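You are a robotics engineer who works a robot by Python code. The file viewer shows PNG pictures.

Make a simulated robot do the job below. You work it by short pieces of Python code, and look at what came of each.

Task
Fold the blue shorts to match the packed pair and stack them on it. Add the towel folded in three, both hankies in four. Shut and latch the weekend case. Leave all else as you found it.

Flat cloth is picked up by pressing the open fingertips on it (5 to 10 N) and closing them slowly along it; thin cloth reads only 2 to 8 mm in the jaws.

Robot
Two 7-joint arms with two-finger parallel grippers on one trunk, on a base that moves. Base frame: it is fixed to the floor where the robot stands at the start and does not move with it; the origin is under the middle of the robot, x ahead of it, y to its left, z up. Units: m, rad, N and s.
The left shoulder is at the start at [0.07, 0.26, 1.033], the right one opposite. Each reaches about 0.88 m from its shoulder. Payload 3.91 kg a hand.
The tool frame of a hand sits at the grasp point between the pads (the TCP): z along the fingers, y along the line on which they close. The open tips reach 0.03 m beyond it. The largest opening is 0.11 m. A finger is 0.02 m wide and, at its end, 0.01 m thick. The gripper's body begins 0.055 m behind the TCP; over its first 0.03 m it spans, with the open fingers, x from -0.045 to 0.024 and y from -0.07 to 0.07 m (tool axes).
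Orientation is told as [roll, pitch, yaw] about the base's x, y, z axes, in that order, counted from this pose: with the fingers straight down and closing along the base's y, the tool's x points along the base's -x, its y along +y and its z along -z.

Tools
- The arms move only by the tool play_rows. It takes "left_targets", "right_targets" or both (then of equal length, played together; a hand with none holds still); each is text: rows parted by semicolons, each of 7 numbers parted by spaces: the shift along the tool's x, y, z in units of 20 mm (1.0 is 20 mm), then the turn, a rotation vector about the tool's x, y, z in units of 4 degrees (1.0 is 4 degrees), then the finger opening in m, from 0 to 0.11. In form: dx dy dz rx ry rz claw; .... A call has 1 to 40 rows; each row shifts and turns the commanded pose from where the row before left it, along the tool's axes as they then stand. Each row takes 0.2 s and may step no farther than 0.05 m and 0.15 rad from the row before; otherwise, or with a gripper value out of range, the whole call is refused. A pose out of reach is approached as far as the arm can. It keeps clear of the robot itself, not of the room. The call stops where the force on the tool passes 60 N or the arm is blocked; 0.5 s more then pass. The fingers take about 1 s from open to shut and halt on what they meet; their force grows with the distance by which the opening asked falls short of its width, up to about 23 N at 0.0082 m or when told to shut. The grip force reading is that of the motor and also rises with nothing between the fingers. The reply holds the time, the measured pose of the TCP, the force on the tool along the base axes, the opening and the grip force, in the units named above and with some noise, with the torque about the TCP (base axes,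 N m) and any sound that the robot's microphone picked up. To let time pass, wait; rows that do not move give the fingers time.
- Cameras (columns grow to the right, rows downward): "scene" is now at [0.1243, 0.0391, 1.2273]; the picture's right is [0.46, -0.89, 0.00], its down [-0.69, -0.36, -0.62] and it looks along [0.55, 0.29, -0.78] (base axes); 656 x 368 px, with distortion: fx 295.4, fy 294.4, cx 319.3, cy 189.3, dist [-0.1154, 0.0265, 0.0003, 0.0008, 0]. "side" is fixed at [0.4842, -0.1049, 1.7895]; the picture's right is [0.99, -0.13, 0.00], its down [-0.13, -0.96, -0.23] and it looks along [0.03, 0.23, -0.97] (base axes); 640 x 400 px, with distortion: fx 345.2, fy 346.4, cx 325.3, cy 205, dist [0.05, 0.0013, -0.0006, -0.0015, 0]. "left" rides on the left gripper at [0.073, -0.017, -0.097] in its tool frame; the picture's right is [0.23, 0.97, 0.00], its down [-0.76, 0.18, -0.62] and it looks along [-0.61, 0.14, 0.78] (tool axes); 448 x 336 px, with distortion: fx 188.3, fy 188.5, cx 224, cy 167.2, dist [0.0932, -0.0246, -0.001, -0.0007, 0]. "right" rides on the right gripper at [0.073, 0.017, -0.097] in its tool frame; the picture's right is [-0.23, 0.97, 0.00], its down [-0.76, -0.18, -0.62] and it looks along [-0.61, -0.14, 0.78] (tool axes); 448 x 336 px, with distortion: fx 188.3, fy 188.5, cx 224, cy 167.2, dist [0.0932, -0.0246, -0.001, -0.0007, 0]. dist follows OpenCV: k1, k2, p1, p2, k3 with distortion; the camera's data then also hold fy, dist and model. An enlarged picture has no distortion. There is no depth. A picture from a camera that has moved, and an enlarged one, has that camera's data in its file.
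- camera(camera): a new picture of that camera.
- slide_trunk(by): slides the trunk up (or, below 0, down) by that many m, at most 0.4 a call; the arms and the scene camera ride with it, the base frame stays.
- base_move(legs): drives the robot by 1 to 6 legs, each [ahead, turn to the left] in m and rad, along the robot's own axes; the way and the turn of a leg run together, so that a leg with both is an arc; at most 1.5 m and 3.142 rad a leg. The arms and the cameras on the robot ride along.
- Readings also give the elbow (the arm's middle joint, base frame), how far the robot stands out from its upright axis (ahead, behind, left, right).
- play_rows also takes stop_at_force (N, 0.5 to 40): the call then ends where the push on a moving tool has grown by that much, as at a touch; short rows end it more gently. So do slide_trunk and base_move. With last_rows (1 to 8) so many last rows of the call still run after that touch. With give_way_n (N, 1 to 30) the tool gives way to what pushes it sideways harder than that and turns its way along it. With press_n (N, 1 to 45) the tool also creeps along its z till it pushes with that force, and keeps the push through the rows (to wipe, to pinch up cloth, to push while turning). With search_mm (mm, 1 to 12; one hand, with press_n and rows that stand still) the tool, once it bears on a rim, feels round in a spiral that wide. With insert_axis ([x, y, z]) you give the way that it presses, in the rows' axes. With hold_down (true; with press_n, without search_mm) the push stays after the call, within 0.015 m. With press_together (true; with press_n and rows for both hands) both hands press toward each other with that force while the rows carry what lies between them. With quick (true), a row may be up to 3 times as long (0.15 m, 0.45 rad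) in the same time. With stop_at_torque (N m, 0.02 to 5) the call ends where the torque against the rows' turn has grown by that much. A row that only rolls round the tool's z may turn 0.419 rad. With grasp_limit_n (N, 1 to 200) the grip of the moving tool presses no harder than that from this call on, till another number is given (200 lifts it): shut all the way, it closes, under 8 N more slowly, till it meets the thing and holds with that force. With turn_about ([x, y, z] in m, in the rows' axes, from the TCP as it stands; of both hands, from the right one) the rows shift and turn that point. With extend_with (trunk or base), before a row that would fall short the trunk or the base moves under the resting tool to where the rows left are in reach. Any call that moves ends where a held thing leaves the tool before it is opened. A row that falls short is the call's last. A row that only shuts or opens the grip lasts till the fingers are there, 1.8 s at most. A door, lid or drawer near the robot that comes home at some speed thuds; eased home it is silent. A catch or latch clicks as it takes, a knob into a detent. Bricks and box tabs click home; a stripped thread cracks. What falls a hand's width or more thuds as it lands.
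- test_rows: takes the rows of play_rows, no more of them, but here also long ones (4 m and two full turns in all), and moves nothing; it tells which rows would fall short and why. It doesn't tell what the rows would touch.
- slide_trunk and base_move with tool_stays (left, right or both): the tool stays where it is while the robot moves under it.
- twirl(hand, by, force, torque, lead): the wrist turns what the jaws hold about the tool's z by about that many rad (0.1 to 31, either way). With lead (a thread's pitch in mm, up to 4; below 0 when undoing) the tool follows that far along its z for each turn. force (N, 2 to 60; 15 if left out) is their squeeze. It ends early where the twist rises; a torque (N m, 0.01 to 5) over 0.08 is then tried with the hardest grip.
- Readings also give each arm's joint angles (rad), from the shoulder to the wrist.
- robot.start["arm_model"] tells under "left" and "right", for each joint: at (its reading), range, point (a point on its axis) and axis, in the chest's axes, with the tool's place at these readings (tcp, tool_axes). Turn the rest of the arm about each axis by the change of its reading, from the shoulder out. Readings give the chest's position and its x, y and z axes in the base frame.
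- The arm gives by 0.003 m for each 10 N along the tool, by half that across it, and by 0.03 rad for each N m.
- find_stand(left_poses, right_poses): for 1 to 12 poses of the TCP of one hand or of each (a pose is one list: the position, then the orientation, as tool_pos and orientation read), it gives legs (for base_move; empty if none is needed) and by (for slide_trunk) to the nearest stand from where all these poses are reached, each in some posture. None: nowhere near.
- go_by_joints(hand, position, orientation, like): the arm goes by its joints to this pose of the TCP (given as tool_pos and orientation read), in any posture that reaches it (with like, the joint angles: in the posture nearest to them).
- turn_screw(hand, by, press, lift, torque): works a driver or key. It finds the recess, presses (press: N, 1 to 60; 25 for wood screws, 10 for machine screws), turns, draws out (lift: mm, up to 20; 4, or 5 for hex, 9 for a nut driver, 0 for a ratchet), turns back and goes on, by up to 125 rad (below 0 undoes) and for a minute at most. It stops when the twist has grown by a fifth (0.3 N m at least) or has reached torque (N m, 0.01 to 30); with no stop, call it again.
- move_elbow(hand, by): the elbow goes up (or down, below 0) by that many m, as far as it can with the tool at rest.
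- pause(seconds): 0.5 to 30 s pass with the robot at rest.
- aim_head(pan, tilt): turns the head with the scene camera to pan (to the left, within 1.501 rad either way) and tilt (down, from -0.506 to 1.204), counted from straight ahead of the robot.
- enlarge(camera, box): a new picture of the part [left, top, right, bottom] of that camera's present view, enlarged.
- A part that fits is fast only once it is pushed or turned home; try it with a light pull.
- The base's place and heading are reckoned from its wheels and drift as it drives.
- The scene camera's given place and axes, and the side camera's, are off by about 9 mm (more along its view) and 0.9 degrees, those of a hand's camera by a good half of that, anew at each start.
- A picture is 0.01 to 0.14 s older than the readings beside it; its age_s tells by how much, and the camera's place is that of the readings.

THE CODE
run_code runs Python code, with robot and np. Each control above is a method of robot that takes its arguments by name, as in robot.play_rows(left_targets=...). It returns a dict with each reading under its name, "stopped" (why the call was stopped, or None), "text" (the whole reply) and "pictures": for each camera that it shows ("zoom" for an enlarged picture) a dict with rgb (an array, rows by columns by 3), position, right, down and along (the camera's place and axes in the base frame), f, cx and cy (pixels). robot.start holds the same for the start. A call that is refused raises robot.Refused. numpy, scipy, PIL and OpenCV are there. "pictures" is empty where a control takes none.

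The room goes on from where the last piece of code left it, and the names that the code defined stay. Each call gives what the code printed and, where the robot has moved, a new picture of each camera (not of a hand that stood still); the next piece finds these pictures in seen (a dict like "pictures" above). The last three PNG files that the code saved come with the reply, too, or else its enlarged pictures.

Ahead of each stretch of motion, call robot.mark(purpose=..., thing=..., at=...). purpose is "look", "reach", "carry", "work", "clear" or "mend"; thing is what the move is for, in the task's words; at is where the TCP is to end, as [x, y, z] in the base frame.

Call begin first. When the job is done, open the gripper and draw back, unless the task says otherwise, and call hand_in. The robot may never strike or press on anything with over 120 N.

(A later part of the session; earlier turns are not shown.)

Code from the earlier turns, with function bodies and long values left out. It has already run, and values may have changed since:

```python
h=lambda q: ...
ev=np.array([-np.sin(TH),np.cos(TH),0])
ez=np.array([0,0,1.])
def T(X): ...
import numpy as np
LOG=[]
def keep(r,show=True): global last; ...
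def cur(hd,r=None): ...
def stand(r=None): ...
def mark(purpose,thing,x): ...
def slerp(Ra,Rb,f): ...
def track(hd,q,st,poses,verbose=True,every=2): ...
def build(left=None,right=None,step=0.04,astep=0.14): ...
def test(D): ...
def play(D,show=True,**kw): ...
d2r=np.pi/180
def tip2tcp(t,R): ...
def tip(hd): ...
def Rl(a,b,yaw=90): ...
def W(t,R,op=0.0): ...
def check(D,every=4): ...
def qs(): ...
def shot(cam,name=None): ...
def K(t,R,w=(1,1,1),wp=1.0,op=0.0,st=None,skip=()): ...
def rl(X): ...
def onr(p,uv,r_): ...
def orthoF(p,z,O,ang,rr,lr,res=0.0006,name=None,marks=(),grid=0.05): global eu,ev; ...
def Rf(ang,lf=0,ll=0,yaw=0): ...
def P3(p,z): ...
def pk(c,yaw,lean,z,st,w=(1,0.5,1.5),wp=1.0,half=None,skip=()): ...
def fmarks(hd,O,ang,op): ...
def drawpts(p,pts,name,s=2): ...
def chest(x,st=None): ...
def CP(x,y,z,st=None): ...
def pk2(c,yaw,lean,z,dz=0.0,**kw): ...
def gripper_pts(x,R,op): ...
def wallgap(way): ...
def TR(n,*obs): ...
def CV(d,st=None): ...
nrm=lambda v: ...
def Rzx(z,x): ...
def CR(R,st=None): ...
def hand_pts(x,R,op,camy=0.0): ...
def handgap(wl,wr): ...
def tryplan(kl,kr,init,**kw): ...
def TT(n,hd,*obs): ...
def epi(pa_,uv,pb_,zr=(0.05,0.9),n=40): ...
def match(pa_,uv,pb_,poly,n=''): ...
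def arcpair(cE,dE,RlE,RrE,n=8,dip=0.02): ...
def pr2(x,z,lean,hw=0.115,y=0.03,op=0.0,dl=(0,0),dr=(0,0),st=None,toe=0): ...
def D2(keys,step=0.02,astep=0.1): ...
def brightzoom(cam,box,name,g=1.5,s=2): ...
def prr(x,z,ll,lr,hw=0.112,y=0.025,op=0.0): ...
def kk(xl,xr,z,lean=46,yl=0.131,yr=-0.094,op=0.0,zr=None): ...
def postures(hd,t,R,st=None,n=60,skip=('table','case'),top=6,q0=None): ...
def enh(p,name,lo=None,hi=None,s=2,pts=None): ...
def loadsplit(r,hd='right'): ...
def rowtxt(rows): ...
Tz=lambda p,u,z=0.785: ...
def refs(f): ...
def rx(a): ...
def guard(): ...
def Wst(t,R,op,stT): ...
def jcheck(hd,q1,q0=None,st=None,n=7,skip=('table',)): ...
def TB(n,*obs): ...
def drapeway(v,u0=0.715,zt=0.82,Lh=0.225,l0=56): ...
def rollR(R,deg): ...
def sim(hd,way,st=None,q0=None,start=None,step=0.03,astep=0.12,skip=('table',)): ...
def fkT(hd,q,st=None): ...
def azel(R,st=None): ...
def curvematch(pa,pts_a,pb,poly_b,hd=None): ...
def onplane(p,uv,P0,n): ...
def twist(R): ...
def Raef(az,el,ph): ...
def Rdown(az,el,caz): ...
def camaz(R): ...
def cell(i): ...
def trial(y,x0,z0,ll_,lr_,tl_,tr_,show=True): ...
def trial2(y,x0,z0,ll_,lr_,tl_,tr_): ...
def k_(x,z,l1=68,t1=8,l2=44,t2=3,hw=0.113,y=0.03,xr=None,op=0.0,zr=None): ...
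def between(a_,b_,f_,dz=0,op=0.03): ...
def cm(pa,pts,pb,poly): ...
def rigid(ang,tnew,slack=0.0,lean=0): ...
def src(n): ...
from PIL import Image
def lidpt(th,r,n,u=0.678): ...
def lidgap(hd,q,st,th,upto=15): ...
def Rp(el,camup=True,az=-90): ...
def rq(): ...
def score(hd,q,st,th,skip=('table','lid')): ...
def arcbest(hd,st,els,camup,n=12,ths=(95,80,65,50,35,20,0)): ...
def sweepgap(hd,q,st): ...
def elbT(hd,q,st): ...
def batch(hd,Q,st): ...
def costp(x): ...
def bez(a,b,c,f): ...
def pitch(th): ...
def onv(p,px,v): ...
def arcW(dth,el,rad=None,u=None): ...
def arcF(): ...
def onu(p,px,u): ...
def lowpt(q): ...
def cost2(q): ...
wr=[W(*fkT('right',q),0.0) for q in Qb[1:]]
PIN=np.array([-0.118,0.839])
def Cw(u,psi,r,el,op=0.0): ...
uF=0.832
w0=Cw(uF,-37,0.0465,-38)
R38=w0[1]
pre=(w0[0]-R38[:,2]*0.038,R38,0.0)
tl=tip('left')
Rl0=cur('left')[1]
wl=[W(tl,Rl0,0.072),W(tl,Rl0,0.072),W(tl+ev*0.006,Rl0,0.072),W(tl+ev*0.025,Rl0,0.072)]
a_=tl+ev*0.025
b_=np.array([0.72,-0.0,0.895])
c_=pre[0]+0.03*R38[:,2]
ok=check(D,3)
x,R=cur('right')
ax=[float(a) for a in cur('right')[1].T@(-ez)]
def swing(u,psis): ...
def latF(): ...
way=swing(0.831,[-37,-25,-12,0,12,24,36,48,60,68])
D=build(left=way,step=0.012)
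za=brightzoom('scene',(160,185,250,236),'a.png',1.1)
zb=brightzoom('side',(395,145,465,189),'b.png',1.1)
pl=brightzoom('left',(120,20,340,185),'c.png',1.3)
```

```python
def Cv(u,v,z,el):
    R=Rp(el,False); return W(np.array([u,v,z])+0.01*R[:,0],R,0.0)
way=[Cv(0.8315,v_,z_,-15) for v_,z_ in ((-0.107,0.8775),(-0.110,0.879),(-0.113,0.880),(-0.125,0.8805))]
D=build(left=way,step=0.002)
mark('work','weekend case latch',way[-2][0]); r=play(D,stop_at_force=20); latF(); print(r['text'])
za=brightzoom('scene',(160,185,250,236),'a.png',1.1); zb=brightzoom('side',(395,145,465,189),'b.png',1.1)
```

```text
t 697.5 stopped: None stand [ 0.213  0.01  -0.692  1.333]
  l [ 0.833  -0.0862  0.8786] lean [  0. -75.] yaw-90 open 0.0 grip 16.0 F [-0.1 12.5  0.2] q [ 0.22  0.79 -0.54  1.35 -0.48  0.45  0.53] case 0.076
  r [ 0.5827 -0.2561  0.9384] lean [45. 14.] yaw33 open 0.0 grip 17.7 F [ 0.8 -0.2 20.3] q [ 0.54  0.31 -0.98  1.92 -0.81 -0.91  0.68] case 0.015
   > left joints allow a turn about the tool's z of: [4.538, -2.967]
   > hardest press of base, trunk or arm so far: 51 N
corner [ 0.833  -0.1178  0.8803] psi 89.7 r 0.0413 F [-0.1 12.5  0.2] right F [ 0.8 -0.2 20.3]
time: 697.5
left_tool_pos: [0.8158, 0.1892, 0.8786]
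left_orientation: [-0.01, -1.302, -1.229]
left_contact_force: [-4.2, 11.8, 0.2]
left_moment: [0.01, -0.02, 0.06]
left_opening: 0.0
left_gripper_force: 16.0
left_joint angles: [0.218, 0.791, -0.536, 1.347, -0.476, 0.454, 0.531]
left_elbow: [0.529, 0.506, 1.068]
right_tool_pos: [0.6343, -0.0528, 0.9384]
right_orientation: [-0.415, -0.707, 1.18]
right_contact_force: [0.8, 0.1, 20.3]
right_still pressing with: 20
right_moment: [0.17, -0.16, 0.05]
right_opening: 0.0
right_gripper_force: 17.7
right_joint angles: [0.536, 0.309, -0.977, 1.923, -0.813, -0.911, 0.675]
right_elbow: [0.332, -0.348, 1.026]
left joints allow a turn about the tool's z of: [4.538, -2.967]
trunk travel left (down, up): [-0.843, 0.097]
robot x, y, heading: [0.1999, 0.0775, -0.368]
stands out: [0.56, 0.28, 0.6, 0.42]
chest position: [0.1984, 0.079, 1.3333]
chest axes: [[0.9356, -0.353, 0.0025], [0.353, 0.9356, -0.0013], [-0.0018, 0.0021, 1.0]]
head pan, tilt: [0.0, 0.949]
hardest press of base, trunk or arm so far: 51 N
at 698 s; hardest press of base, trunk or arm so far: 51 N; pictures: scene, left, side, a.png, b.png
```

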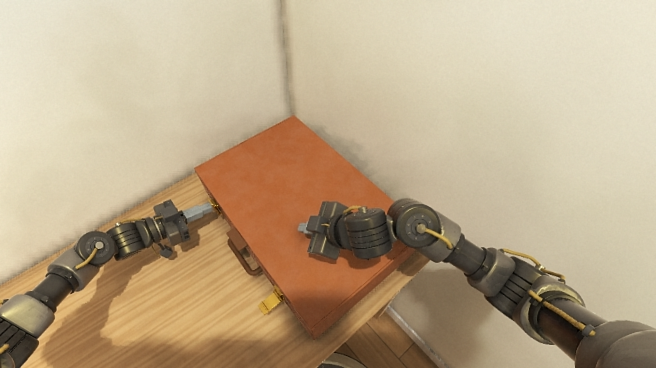

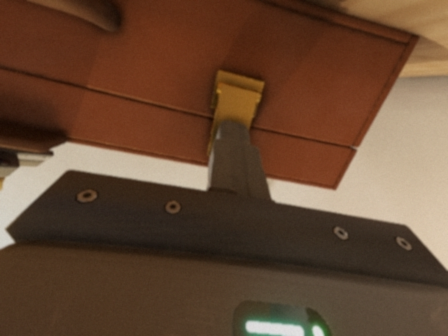

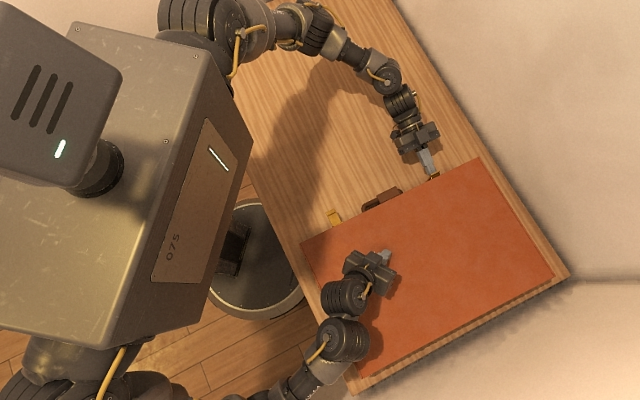

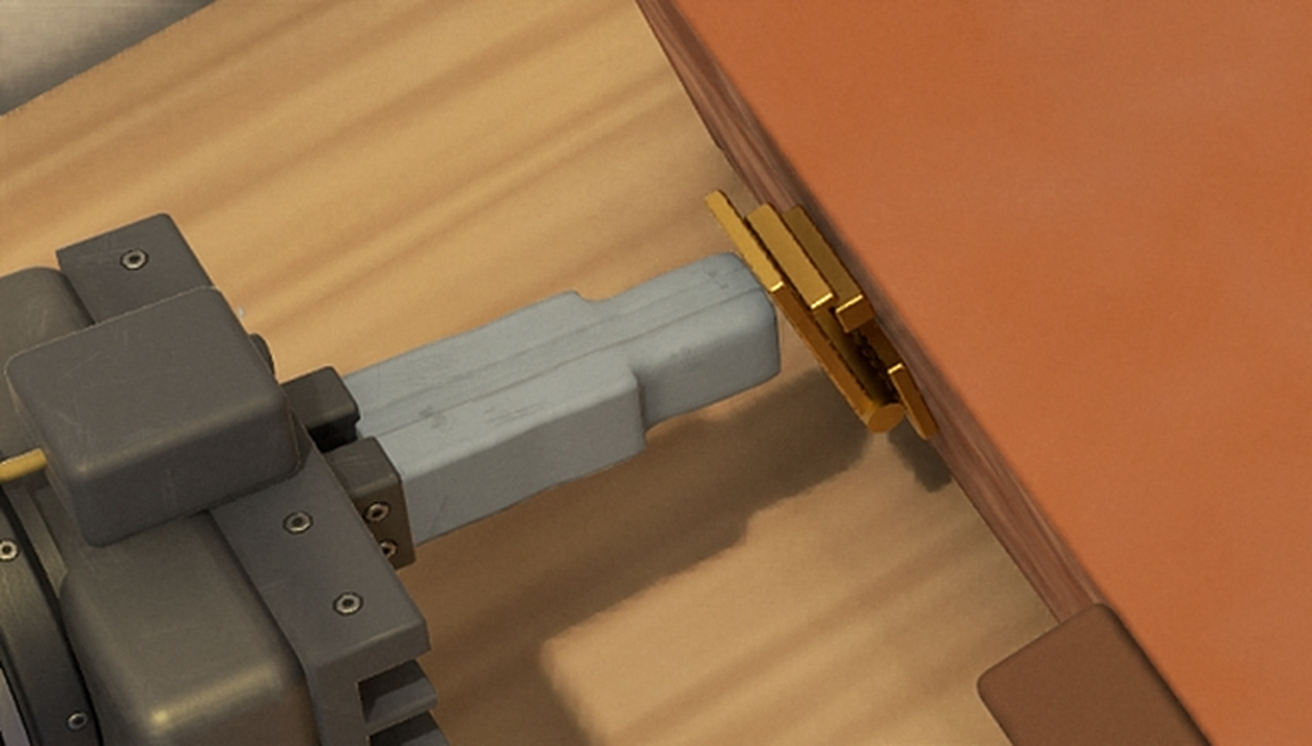

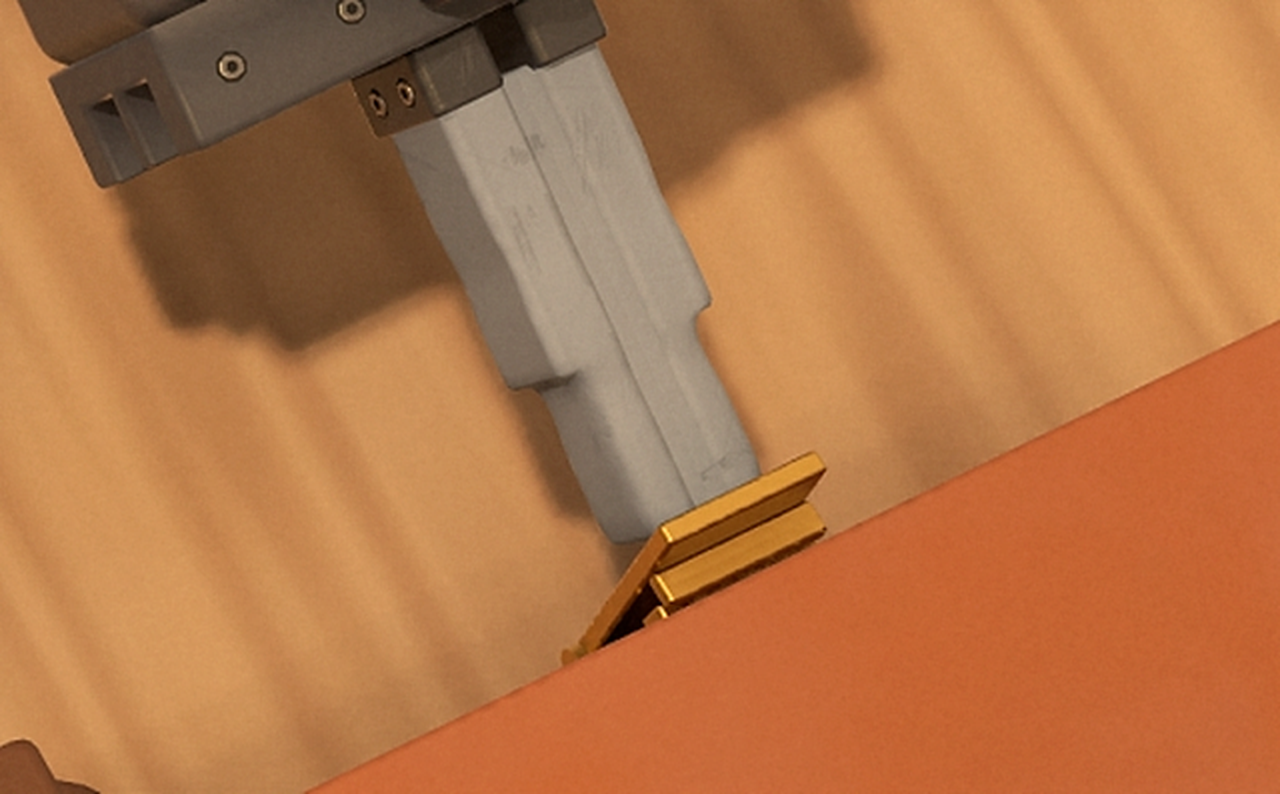

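```python
xr,Rr=cur('right'); tr=tip('right')
for tgt,Rt in (((0.815,-0.23),Rr),((0.815,-0.22),Rl(44,16,25)),((0.80,-0.22),Rl(42,16,20))):
    wr=[W(tr+ez*0.012,Rr,0.0),W(tr+[0.04,0.005,0.03],slerp(Rr,Rt,0.2),0.0),W((tgt[0]-0.04,tgt[1]-0.005,0.947),slerp(Rr,Rt,0.8),0.0),W((*tgt,0.928),Rt,0.0),W((*tgt,0.915),Rt,0.0)]
    print(tgt,'body low %.3f'%hand_pts(*W((*tgt,0.917),Rt,0.0),camy=0.017)[24:,2].min(),sim('right',wr),'handgap %.3f'%handgap((*cur('left'),0.0),wr[-1]))
D=build(right=wr); Q=track('right',qs()['right'],stand(),D['right'],every=2)
```

```text
(0.815, -0.23) body low 0.926 (2.139043585585631e-05, {'case': 0.014}, array([ 0.86, -0.14, -1.06,  1.03, -0.58, -0.62,  0.42]), 0.13) handgap 0.106
(0.815, -0.22) body low 0.926 (2.4788166902842808e-05, {'case': 0.01}, array([ 0.83, -0.17, -0.95,  0.99, -0.64, -0.58,  0.61]), 0.14) handgap 0.099
(0.8, -0.22) body low 0.933 (1.938598534285242e-05, {'case': 0.016}, array([ 0.81, -0.15, -0.92,  1.05, -0.7 , -0.64,  0.73]), 0.14) handgap 0.102
r 0 [ 0.583 -0.256  0.95 ] e0.000 [ 0.56  0.3  -0.96  1.95 -0.89 -0.92  0.75] elb [ 0.21 -0.44  1.03] case 0.028 wallR 0.078
r 2 [ 0.623 -0.251  0.969] e0.000 [ 0.64  0.21 -0.93  1.84 -0.98 -0.9   0.88] elb [ 0.25 -0.43  1.04] case 0.046 cam 0.086
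r 4 [ 0.701 -0.239  0.968] e0.000 [ 0.72  0.04 -0.91  1.52 -0.9  -0.83  0.86] elb [ 0.31 -0.4   1.06] case 0.047 self 0.088
r 6 [ 0.76  -0.23   0.959] e0.000 [ 0.79 -0.09 -0.91  1.22 -0.79 -0.72  0.8 ] elb [ 0.36 -0.37  1.08] case 0.038 self 0.080
r 8 [ 0.78  -0.228  0.936] e0.000 [ 0.81 -0.15 -0.92  1.05 -0.7  -0.64  0.73] elb [ 0.37 -0.35  1.09] case 0.016 self 0.077
at 698 s; hardest press of base, trunk or arm so far: 51 N; pictures: none, as the robot has not moved
```

```python
tgt=(0.812,-0.22); Rt=Rl(42,16,20); xl,Rl_=cur('left')
wr=[W(tr,Rr,0.0),W(tr+ez*0.012,Rr,0.0),W(tr+[0.04,0.005,0.03],slerp(Rr,Rt,0.2),0.0),W((tgt[0]-0.04,tgt[1]-0.005,0.947),slerp(Rr,Rt,0.8),0.0),W((*tgt,0.928),Rt,0.0)]
wl=[(xl+ev*0.009,Rl_,0.0)]*5
D=build(left=wl,right=wr); tt=test(D); print(tt)
if 'every row' in tt:
    mark('mend','weekend case lid',wr[-1][0]); r=play(D,show=False); latF()
    x,R=cur('right'); D=build(right=[(x-ez*0.018,R,0.0)],step=0.004); r=play(D,show=False,stop_at_force=5); print(r['stopped'],tip('right'))
    ax=[float(a) for a in cur('right')[1].T@(-ez)]
    mark('work','weekend case lid',cur('right')[0])
    r=keep(robot.play_rows(right_targets='; '.join(['0 0 0 0 0 0 0']*5),press_n=30,insert_axis=ax,hold_down=True)); print(tip('right')); latF()
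    za=brightzoom('scene',(160,185,250,236),'a.png',1.1)
```

```text
every row is in reach
corner [ 0.8286 -0.1169  0.8807] psi 88.5 r 0.0418 F [-0.6  0.   0. ] right F [-3.  -0.1  5.5]
stopped in row 1 (right hand): the force on the tool changed by as much as was asked; the commanded pose now lies on the row's line, as far along as the tool got [ 0.8108 -0.2225  0.9173]
t 702.2 stopped: None stand [ 0.21   0.008 -0.692  1.333]
  l [ 0.8266 -0.0853  0.8802] lean [ -1. -75.] yaw-90 open 0.0 grip 16.4 F [-0.6  0.   0.1] q [ 0.2   0.8  -0.53  1.36 -0.47  0.45  0.53] case 0.077
  r [ 0.791  -0.23    0.9384] lean [44. 20.] yaw20 open 0.0 grip 18.4 F [-4.3 -3.5 29.6] q [ 0.82 -0.18 -0.91  0.98 -0.68 -0.61  0.69] case 0.015
   > right joints allow a turn about the tool's z of: [0.698, -5.236]
   > hardest press of base, trunk or arm so far: 51 N
[ 0.8111 -0.2224  0.9174]
corner [ 0.8265 -0.1168  0.8819] psi 88.4 r 0.0430 F [-0.6  0.   0.1] right F [-4.3 -3.5 29.6]
at 702 s; hardest press of base, trunk or arm so far: 51 N; pictures: scene, right, left, side, a.png
```

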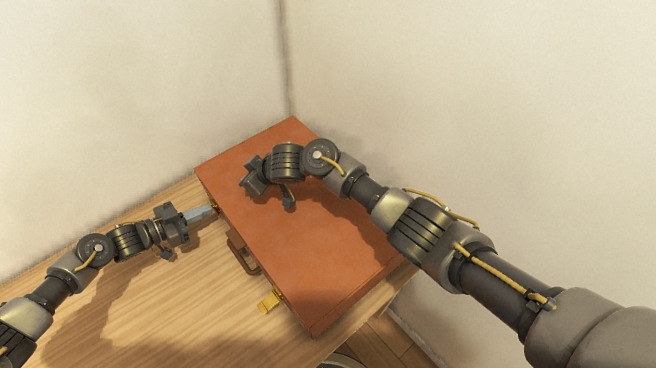

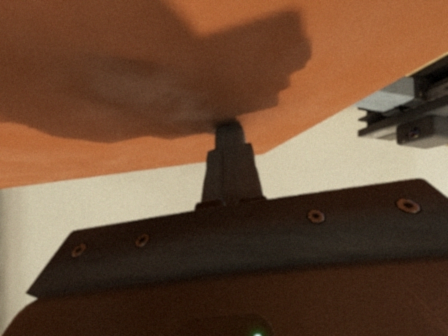

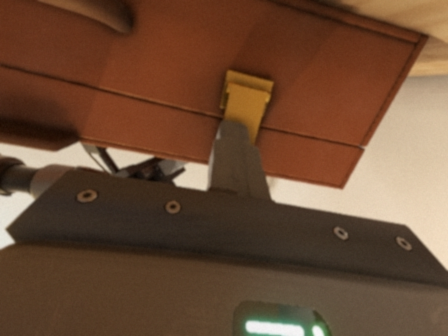

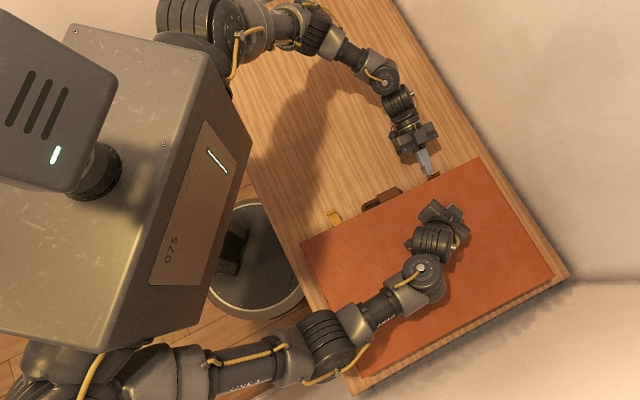

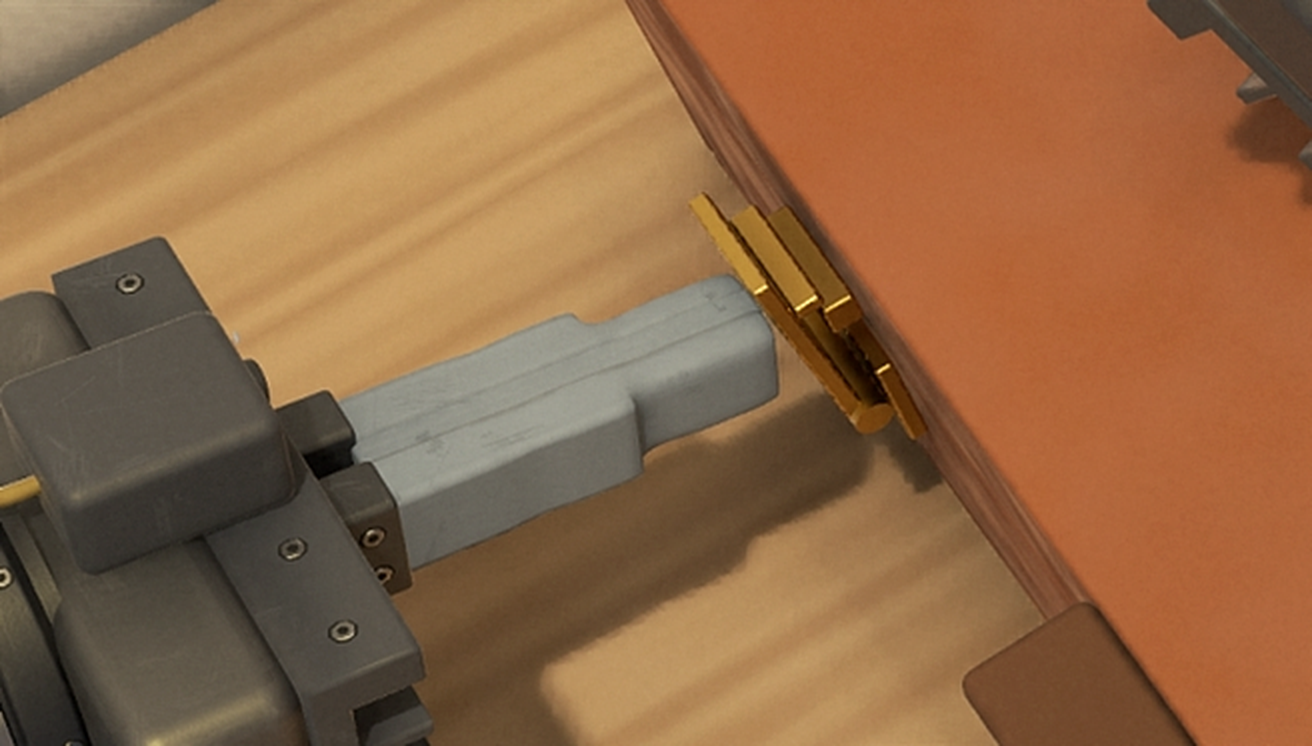

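```python
way=[Cv(0.8315,-0.1168,0.8825,-15),Cv(0.8315,-0.142,0.8828,-15)]
D=build(left=way,step=0.002)
mark('work','weekend case latch',Cv(0.8315,-0.125,0.8828,-15)[0]); r=play(D,stop_at_force=24); latF()
za=brightzoom('scene',(165,185,255,236),'a.png',1.1); zb=brightzoom('side',(395,145,465,189),'b.png',1.1)
```

```text
t 706.0 stopped: None stand [ 0.211  0.011 -0.692  1.333]
  l [ 0.8344 -0.1012  0.8809] lean [  1. -75.] yaw-90 open 0.0 grip 15.9 F [ 0.2 17.5  2.7] q [ 0.25  0.76 -0.55  1.33 -0.48  0.44  0.53] case 0.062
  r [ 0.7934 -0.2259  0.9383] lean [44. 20.] yaw20 open 0.0 grip 18.0 F [ 0.7 -0.2 29.8] q [ 0.82 -0.18 -0.91  0.97 -0.67 -0.6   0.68] case 0.014
   > left joints allow a turn about the tool's z of: [4.538, -3.142]
   > hardest press of base, trunk or arm so far: 51 N
corner [ 0.8346 -0.1327  0.8829] psi 108.5 r 0.0463 F [ 0.2 17.5  2.7] right F [ 0.7 -0.2 29.8]
at 706 s; hardest press of base, trunk or arm so far: 51 N; pictures: scene, right, left, side, a.png, b.png
```

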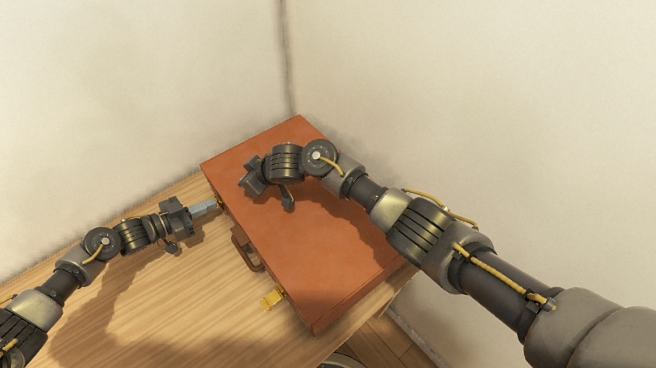

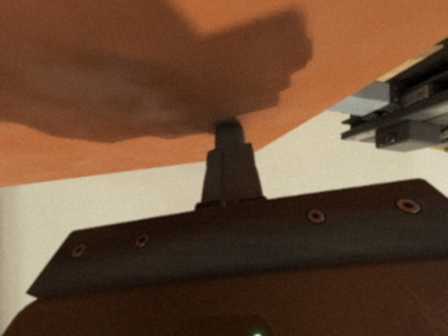

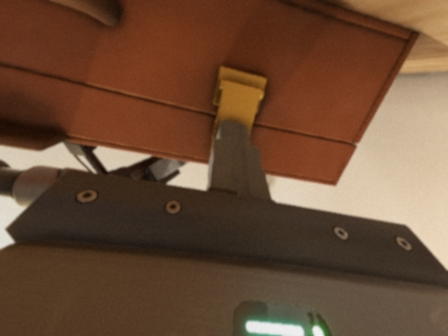

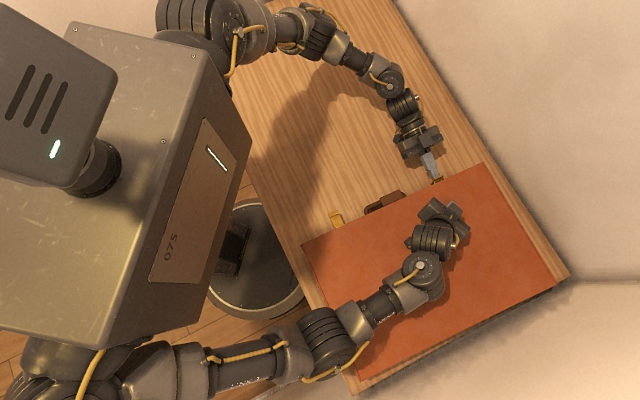

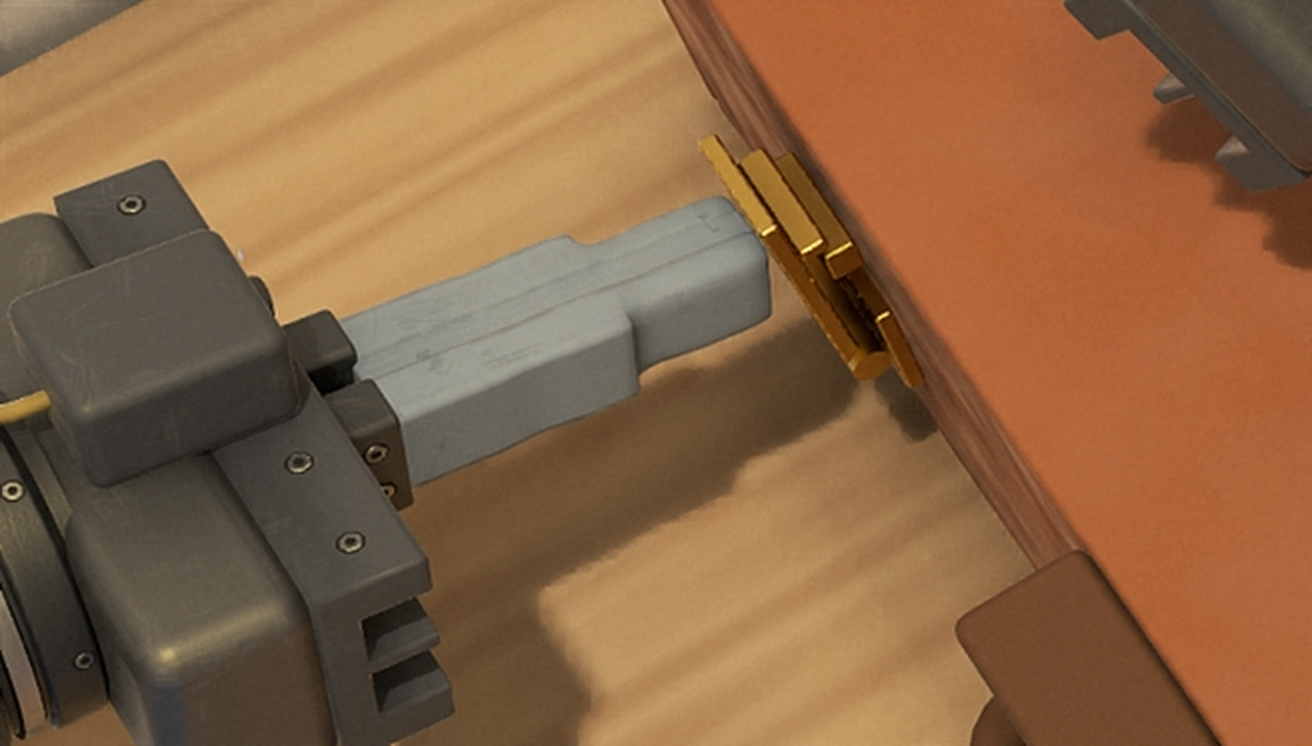

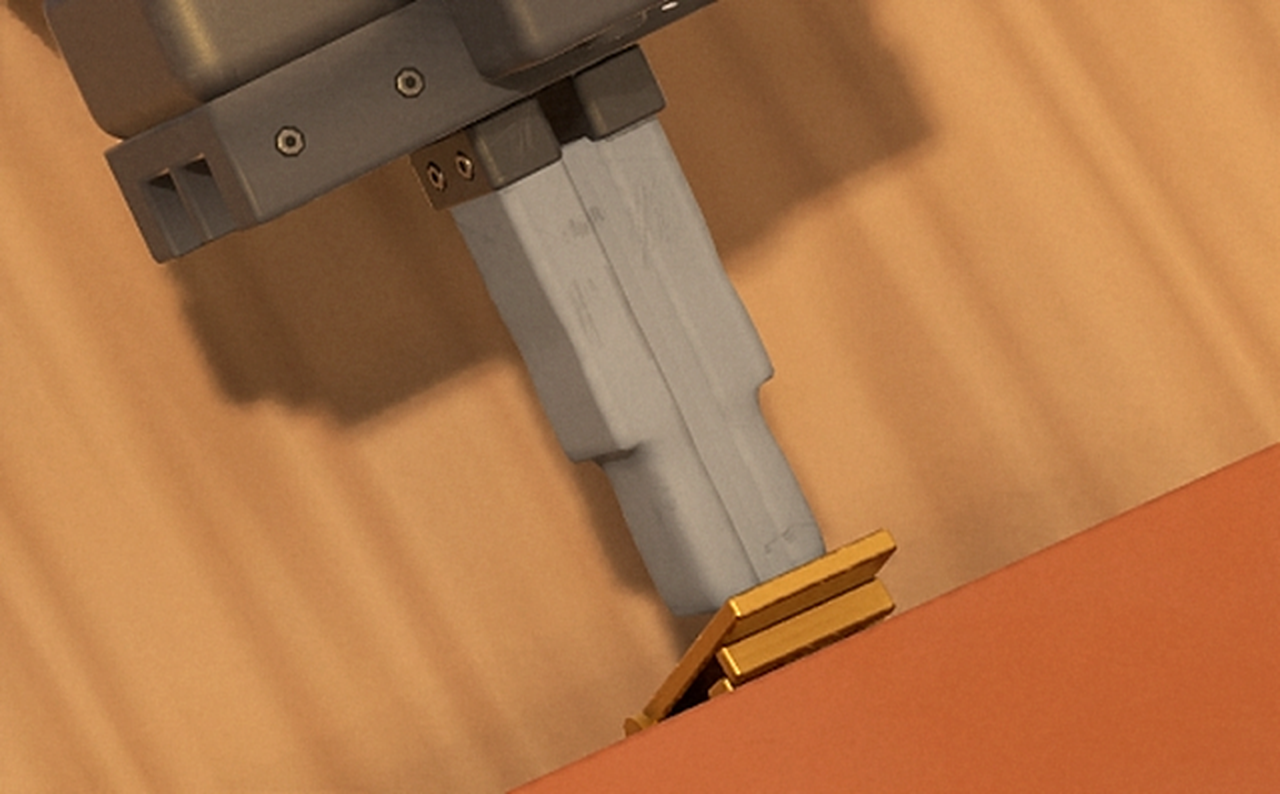

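```python
def wrows(hd,steps,op=0.0):
    R=cur(hd)[1]; return '; '.join(' '.join('%.4f'%a for a in np.r_[R.T@np.array(s,float)*1e-3/0.02,0,0,0,op]) for s in steps)
sR=[(0,5,-2),(0,7,-1),(0,7,0),(0,7,0),(0,7,0),(0,6,0),(0,5,0),(0,0,0)]
sL=[(0,0,0),(0,-3,0),(0,-5,0),(0,-4,0),(0,-2,0),(0,14,0),(0,20,0),(0,6,0)]
mark('work','weekend case latch',cur('left')[0]+ev*0.016)
r=keep(robot.play_rows(left_targets=wrows('left',sL),right_targets=wrows('right',sR))); latF(); print(tip('right'))
za=brightzoom('scene',(160,185,250,236),'a.png',1.1); zb=brightzoom('side',(395,145,465,189),'b.png',1.1)
```

```text
t 708.9 stopped: None stand [ 0.21   0.009 -0.692  1.333]
  l [ 0.8337 -0.0847  0.8798] lean [  0. -75.] yaw-90 open 0.0 grip 16.5 F [-0.6  0.1  0. ] q [ 0.22  0.79 -0.53  1.33 -0.48  0.48  0.52] case 0.077
  r [ 0.7926 -0.1827  0.9382] lean [44. 21.] yaw20 open 0.0 grip 18.2 F [ 0.7  0.1 35.1] q [ 0.79 -0.23 -0.95  1.   -0.61 -0.65  0.68] case 0.013
   > left joints allow a turn about the tool's z of: [4.538, -2.967]
   > right joints allow a turn about the tool's z of: [0.175, -5.236]
   > hardest press of base, trunk or arm so far: 51 N
corner [ 0.8338 -0.1162  0.8818] psi 87.6 r 0.0428 F [-0.6  0.1  0. ] right F [ 0.7  0.1 35.1]
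[ 0.8129 -0.1749  0.9175]
at 709 s; hardest press of base, trunk or arm so far: 51 N; pictures: scene, right, left, side, a.png, b.png
```

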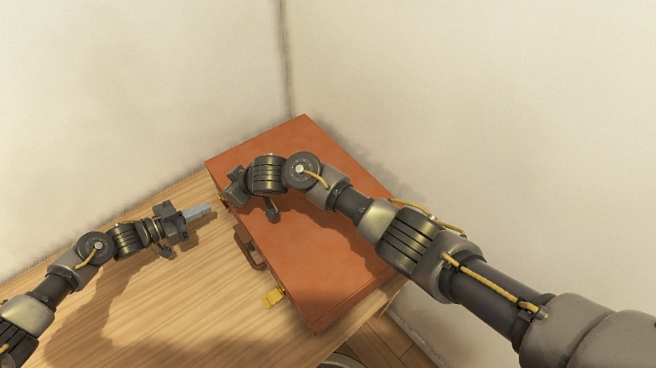

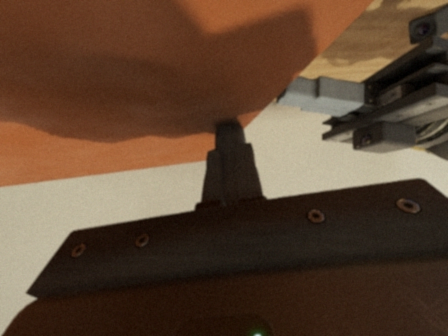

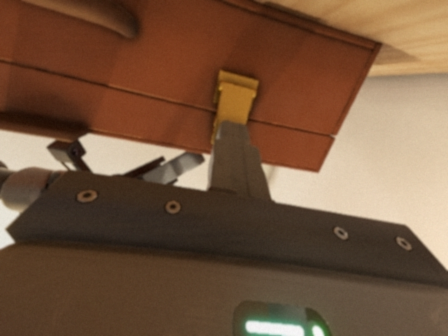

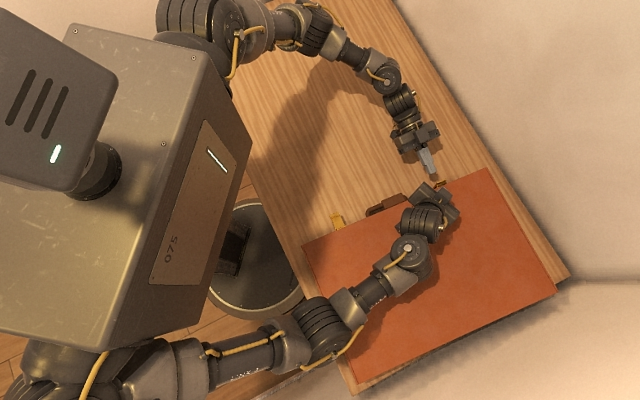

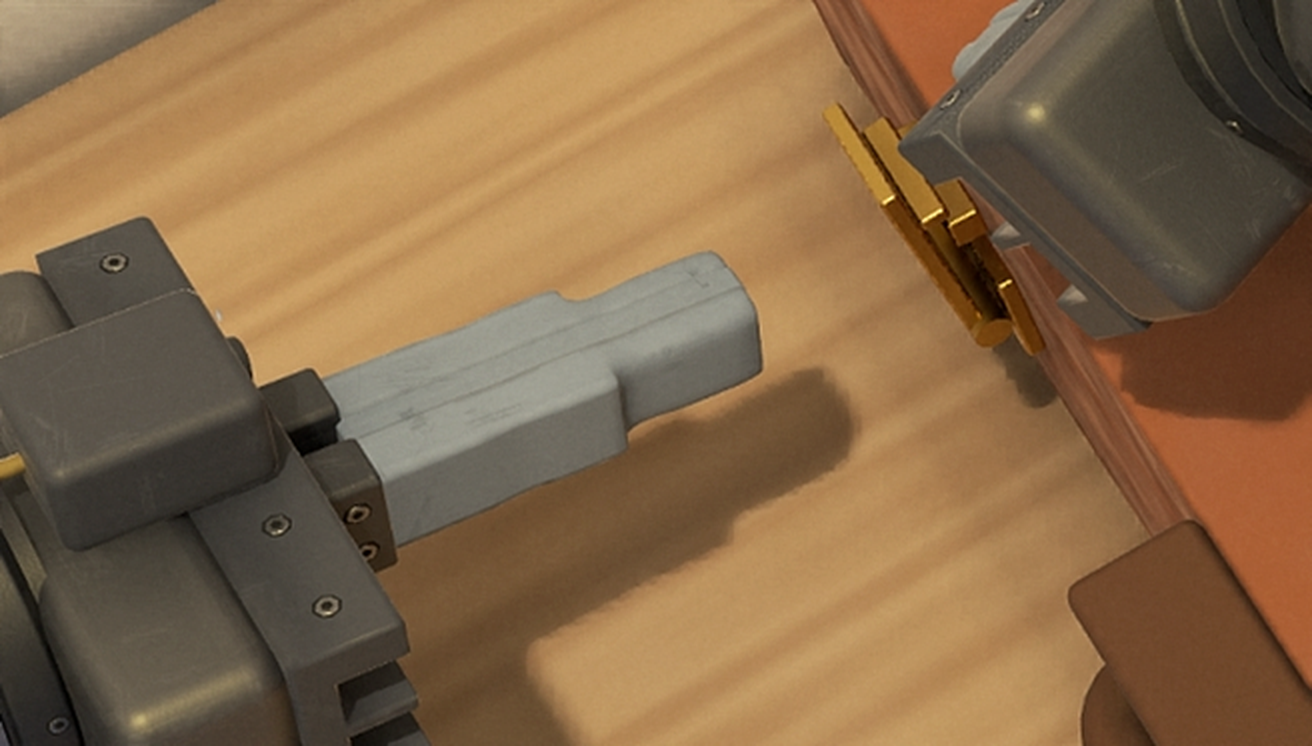

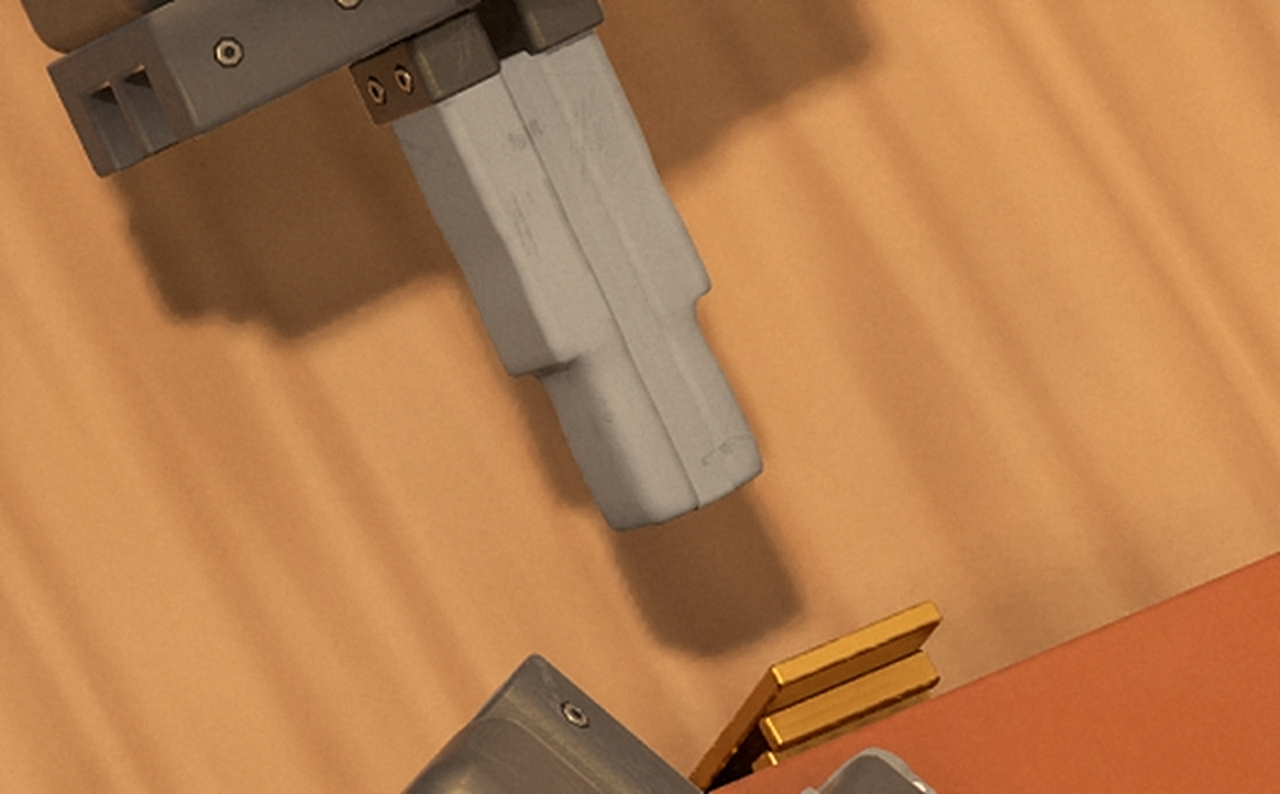

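```python
guard()
print([ (l['time'],k,l[k]) for l in LOG[-14:] for k in l if 'sound' in k or 'heard' in k])
print(last['text'])
s1=shot('scene'); s2=shot('side')
Image.fromarray(s1['rgb']).resize((1312,736),Image.LANCZOS).save('a.png')
Image.fromarray(s2['rgb']).resize((1280,800),Image.LANCZOS).save('b.png')
zr=brightzoom('left',(160,40,320,160),'c.png',1.3)
```

```text
restored ['arc', 'P2']
[]
time: 708.9
left_tool_pos: [0.816, 0.1909, 0.8798]
left_orientation: [-0.009, -1.312, -1.229]
left_contact_force: [-0.6, -0.1, 0.0]
left_moment: [0.01, -0.02, 0.03]
left_opening: 0.0
left_gripper_force: 16.5
left_joint angles: [0.218, 0.789, -0.531, 1.332, -0.48, 0.475, 0.525]
left_elbow: [0.529, 0.506, 1.068]
right_tool_pos: [0.809, 0.0848, 0.9382]
right_orientation: [0.017, -0.81, 0.674]
right_contact_force: [0.6, 0.3, 35.1]
right_moment: [0.29, -0.32, 0.04]
right_opening: 0.0
right_gripper_force: 18.2
right_joint angles: [0.787, -0.234, -0.951, 0.998, -0.606, -0.653, 0.682]
right_elbow: [0.466, -0.182, 1.09]
left joints allow a turn about the tool's z of: [4.538, -2.967]
right joints allow a turn about the tool's z of: [0.175, -5.236]
trunk travel left (down, up): [-0.843, 0.097]
robot x, y, heading: [0.1999, 0.0775, -0.368]
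stands out: [0.6, 0.28, 0.6, 0.33]
chest position: [0.1962, 0.0766, 1.3333]
chest axes: [[0.9356, -0.353, 0.0034], [0.353, 0.9356, 0.0012], [-0.0036, 0.0001, 1.0]]
head pan, tilt: [0.0, 0.949]
hardest press of base, trunk or arm so far: 51 N
at 709 s; hardest press of base, trunk or arm so far: 51 N; pictures: a.png, b.png, c.png
```

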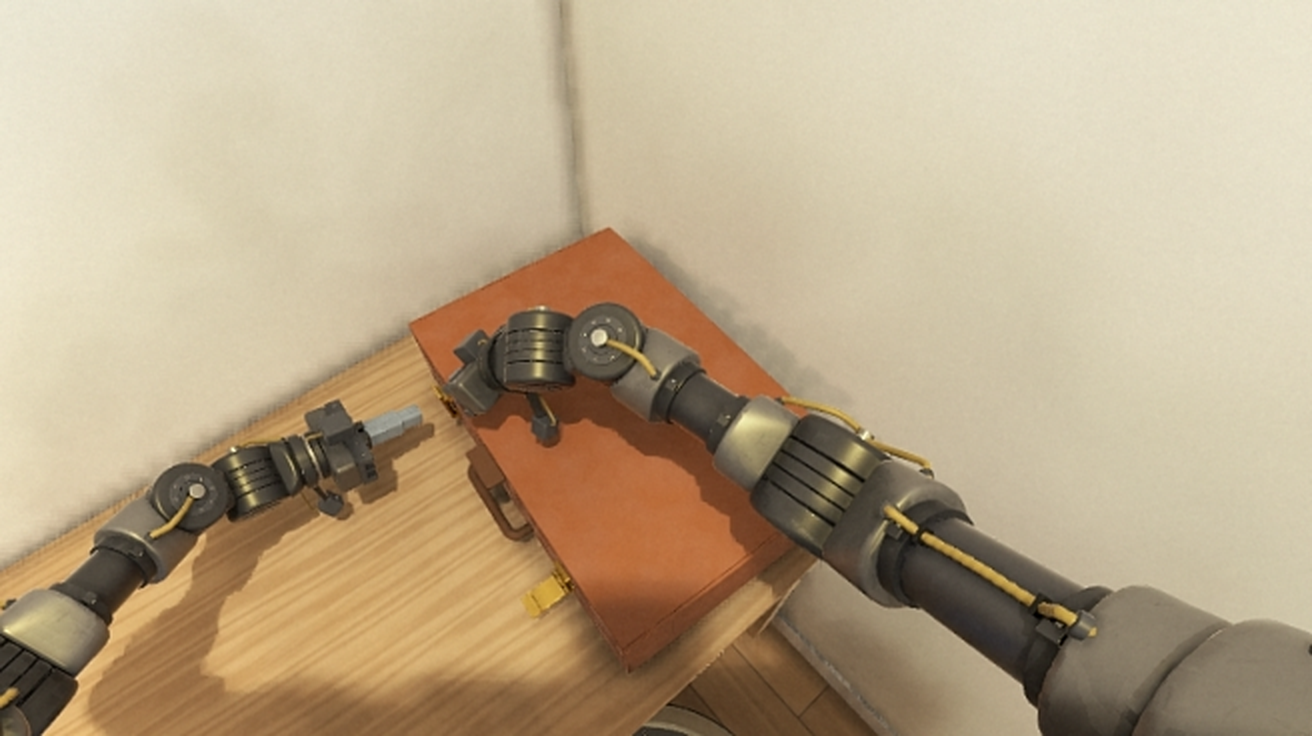

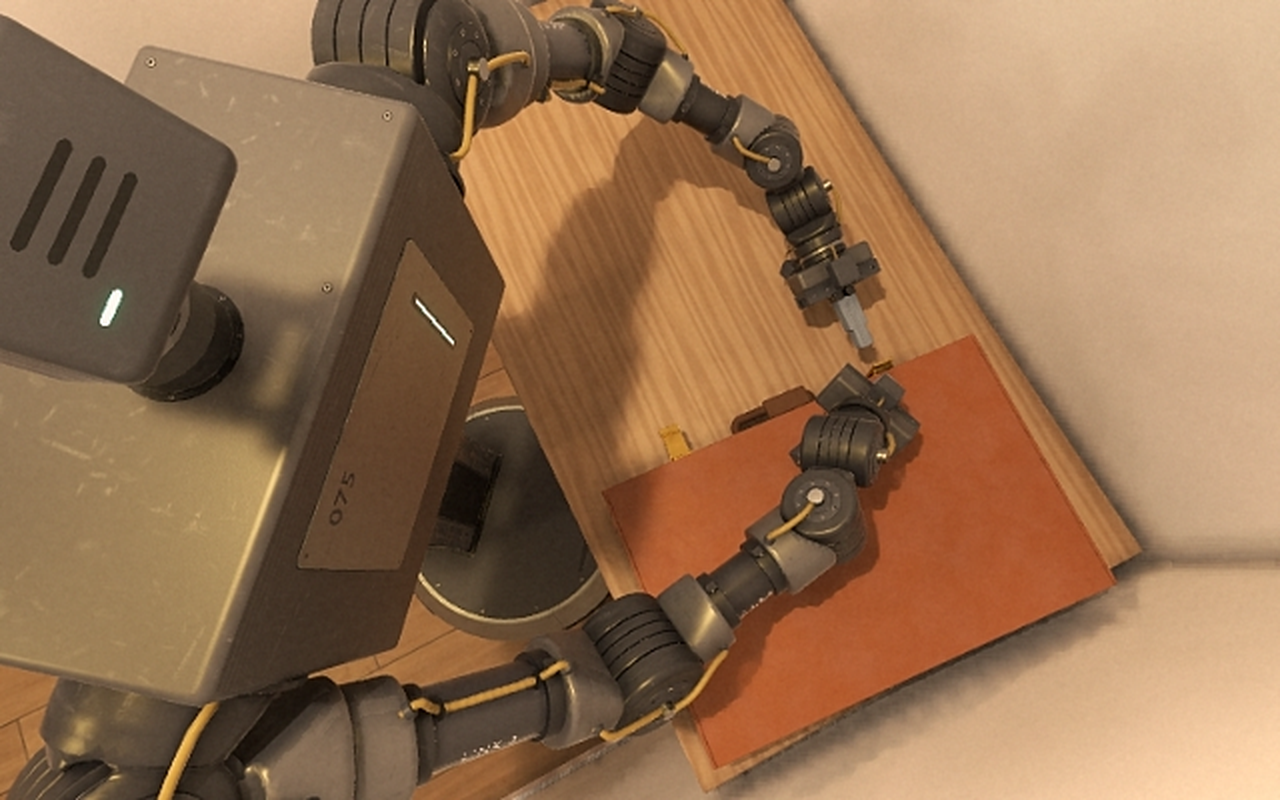

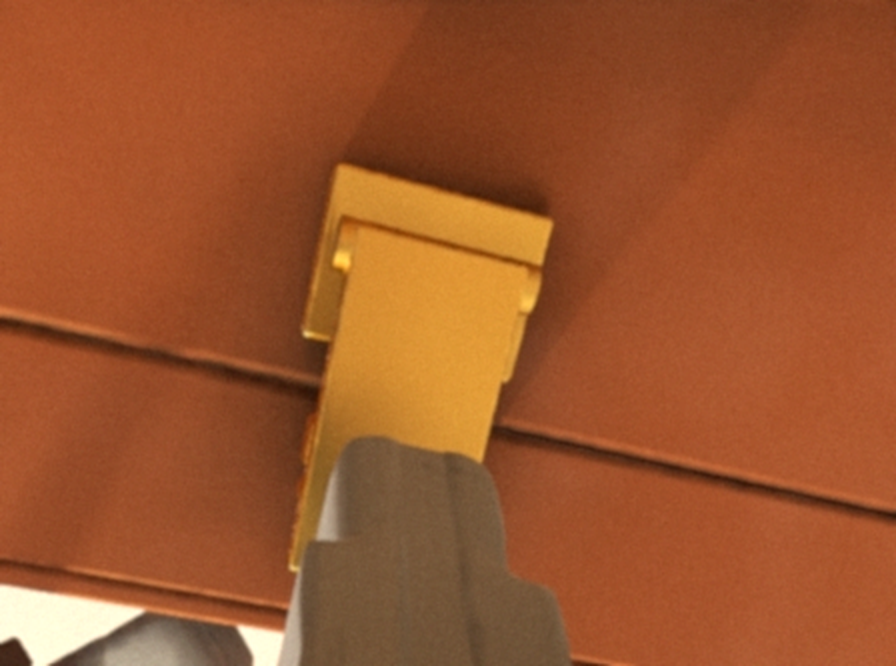

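```python
for n,px in (('FF',(410,324)),('FB',(609,227)),('NF',(623,655))): print('scene',n,Tz(s1,px,0.908).round(3))
for n,px in (('FF',(974,335)),('FB',(1115,580)),('NF',(603,492)),('NB',(716,768))): print('side',n,Tz(s2,px,0.908).round(3))
print('before: side',[Tz(s2,px,0.908).round(3) for px in ((957,310),(1106,551),(599,486),(724,752))])
def handcloud(op=0.0):
    F=[(a,s*(op/2+b),c) for a in(-0.01,0,0.01) for s in(-1,1) for c in np.arange(0.03,-0.056,-0.004) for b in (0,(0.01 if c>0.012 else 0.016 if c>-0.02 else 0.02))]
    Bd=[(a,b,c) for a in np.linspace(-0.045,0.024,6) for b in np.linspace(-0.07,0.07,11) for c in(-0.055,-0.07,-0.085,-0.1)]
    Bd+=[(0.073+a,0.017+b,-0.097+c) for a in(-0.018,0,0.018) for b in(-0.018,0,0.018) for c in(-0.018,0,0.018)]
    Bd+=[(0.055*np.cos(t),0.055*np.sin(t),c) for t in np.linspace(0,6.28,16) for c in(-0.13,-0.16,-0.19,-0.22)]
    return np.array(F),np.array(Bd)
FC,BC=handcloud()
def hookpose(u,lu,lv,yaw,depth,back,gap=0.002,top=0.909):
    R=Rl(lu,lv,yaw); x=tip2tcp((u,0,top-depth),R); P=FC@R.T+x; m=P[:,2]<top
    x[1]+=(back(P[m,0])-gap-P[m,1]).min(); P=FC@R.T+x; Pb=BC@R.T+x
    wall=min(P[:,1].min(),Pb[:,1].min())+0.556
    lid=np.hypot(np.maximum(Pb[:,2]-top,0),np.maximum(back(Pb[:,0])-Pb[:,1],0)).min()
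    return x,R,wall,lid
backnow=lambda u: -0.483+(u-0.39)*(-0.519+0.483)/(0.93-0.39)
out=[]
for lu in (20,25,30,35,40):
  for lv in (-10,-15,-20,-25,-30):
    for yaw in range(-90,180,10):
        x,R,wall,lid=hookpose(0.77,lu,lv,yaw,0.014,backnow); out.append((min(wall,lid),lu,lv,yaw,wall,lid,x))
out.sort(key=lambda o:-o[0])
seenk=set()
for o in out:
    if (o[1],o[2]) in seenk: continue
    seenk.add((o[1],o[2])); print('lu %d lv %d yaw %d wall %.3f lid %.3f'%o[1:6],o[6].round(3))
```

```text
scene FF [ 0.951 -0.17   0.908]
scene FB [ 0.932 -0.516  0.908]
scene NF [ 0.415 -0.131  0.908]
side FF [ 0.948 -0.173  0.908]
side FB [ 0.926 -0.514  0.908]
side NF [ 0.414 -0.138  0.908]
side NB [ 0.393 -0.484  0.908]
before: side [array([ 0.947, -0.133,  0.908]), array([ 0.937, -0.481,  0.908]), array([ 0.413, -0.129,  0.908]), array([ 0.409, -0.473,  0.908])]
lu 20 lv -25 yaw -90 wall 0.018 lid 0.025 [ 0.76  -0.515  0.92 ]
lu 20 lv -30 yaw -90 wall 0.017 lid 0.020 [ 0.76  -0.515  0.919]
lu 25 lv -25 yaw -90 wall 0.016 lid 0.017 [ 0.758 -0.515  0.919]
lu 20 lv -20 yaw -90 wall 0.013 lid 0.029 [ 0.76  -0.515  0.921]
lu 25 lv -30 yaw -90 wall 0.015 lid 0.012 [ 0.758 -0.516  0.918]
lu 25 lv -20 yaw -90 wall 0.010 lid 0.021 [ 0.758 -0.516  0.92 ]
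lu 30 lv -20 yaw -90 wall 0.010 lid 0.013 [ 0.755 -0.516  0.919]
lu 30 lv -25 yaw -90 wall 0.013 lid 0.008 [ 0.755 -0.517  0.918]
lu 30 lv -30 yaw -80 wall 0.010 lid 0.008 [ 0.756 -0.515  0.917]
lu 20 lv -15 yaw -90 wall 0.007 lid 0.033 [ 0.76  -0.516  0.922]
lu 25 lv -15 yaw -90 wall 0.006 lid 0.025 [ 0.757 -0.516  0.921]
lu 30 lv -15 yaw -90 wall 0.005 lid 0.016 [ 0.755 -0.517  0.92 ]
lu 35 lv -20 yaw -90 wall 0.007 lid 0.004 [ 0.753 -0.517  0.918]
lu 35 lv -15 yaw -90 wall 0.003 lid 0.007 [ 0.753 -0.517  0.919]
lu 35 lv -25 yaw -80 wall 0.002 lid 0.003 [ 0.753 -0.516  0.917]
lu 20 lv -10 yaw -90 wall 0.001 lid 0.037 [ 0.76  -0.518  0.923]
lu 25 lv -10 yaw -90 wall 0.000 lid 0.028 [ 0.757 -0.518  0.922]
lu 35 lv -30 yaw -90 wall 0.014 lid 0.000 [ 0.754 -0.517  0.916]
lu 40 lv -15 yaw -90 wall 0.002 lid 0.000 [ 0.751 -0.518  0.917]
lu 40 lv -20 yaw -90 wall 0.005 lid 0.000 [ 0.751 -0.518  0.916]
lu 40 lv -25 yaw -90 wall 0.008 lid 0.000 [ 0.751 -0.519  0.915]
lu 40 lv -30 yaw -90 wall 0.010 lid 0.000 [ 0.752 -0.52   0.914]
lu 30 lv -10 yaw -90 wall -0.000 lid 0.020 [ 0.755 -0.518  0.921]
lu 35 lv -10 yaw -90 wall -0.001 lid 0.011 [ 0.753 -0.518  0.919]
lu 40 lv -10 yaw -90 wall -0.002 lid 0.001 [ 0.751 -0.518  0.918]
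at 709 s; hardest press of base, trunk or arm so far: 51 N; pictures: none, as the robot has not moved
```

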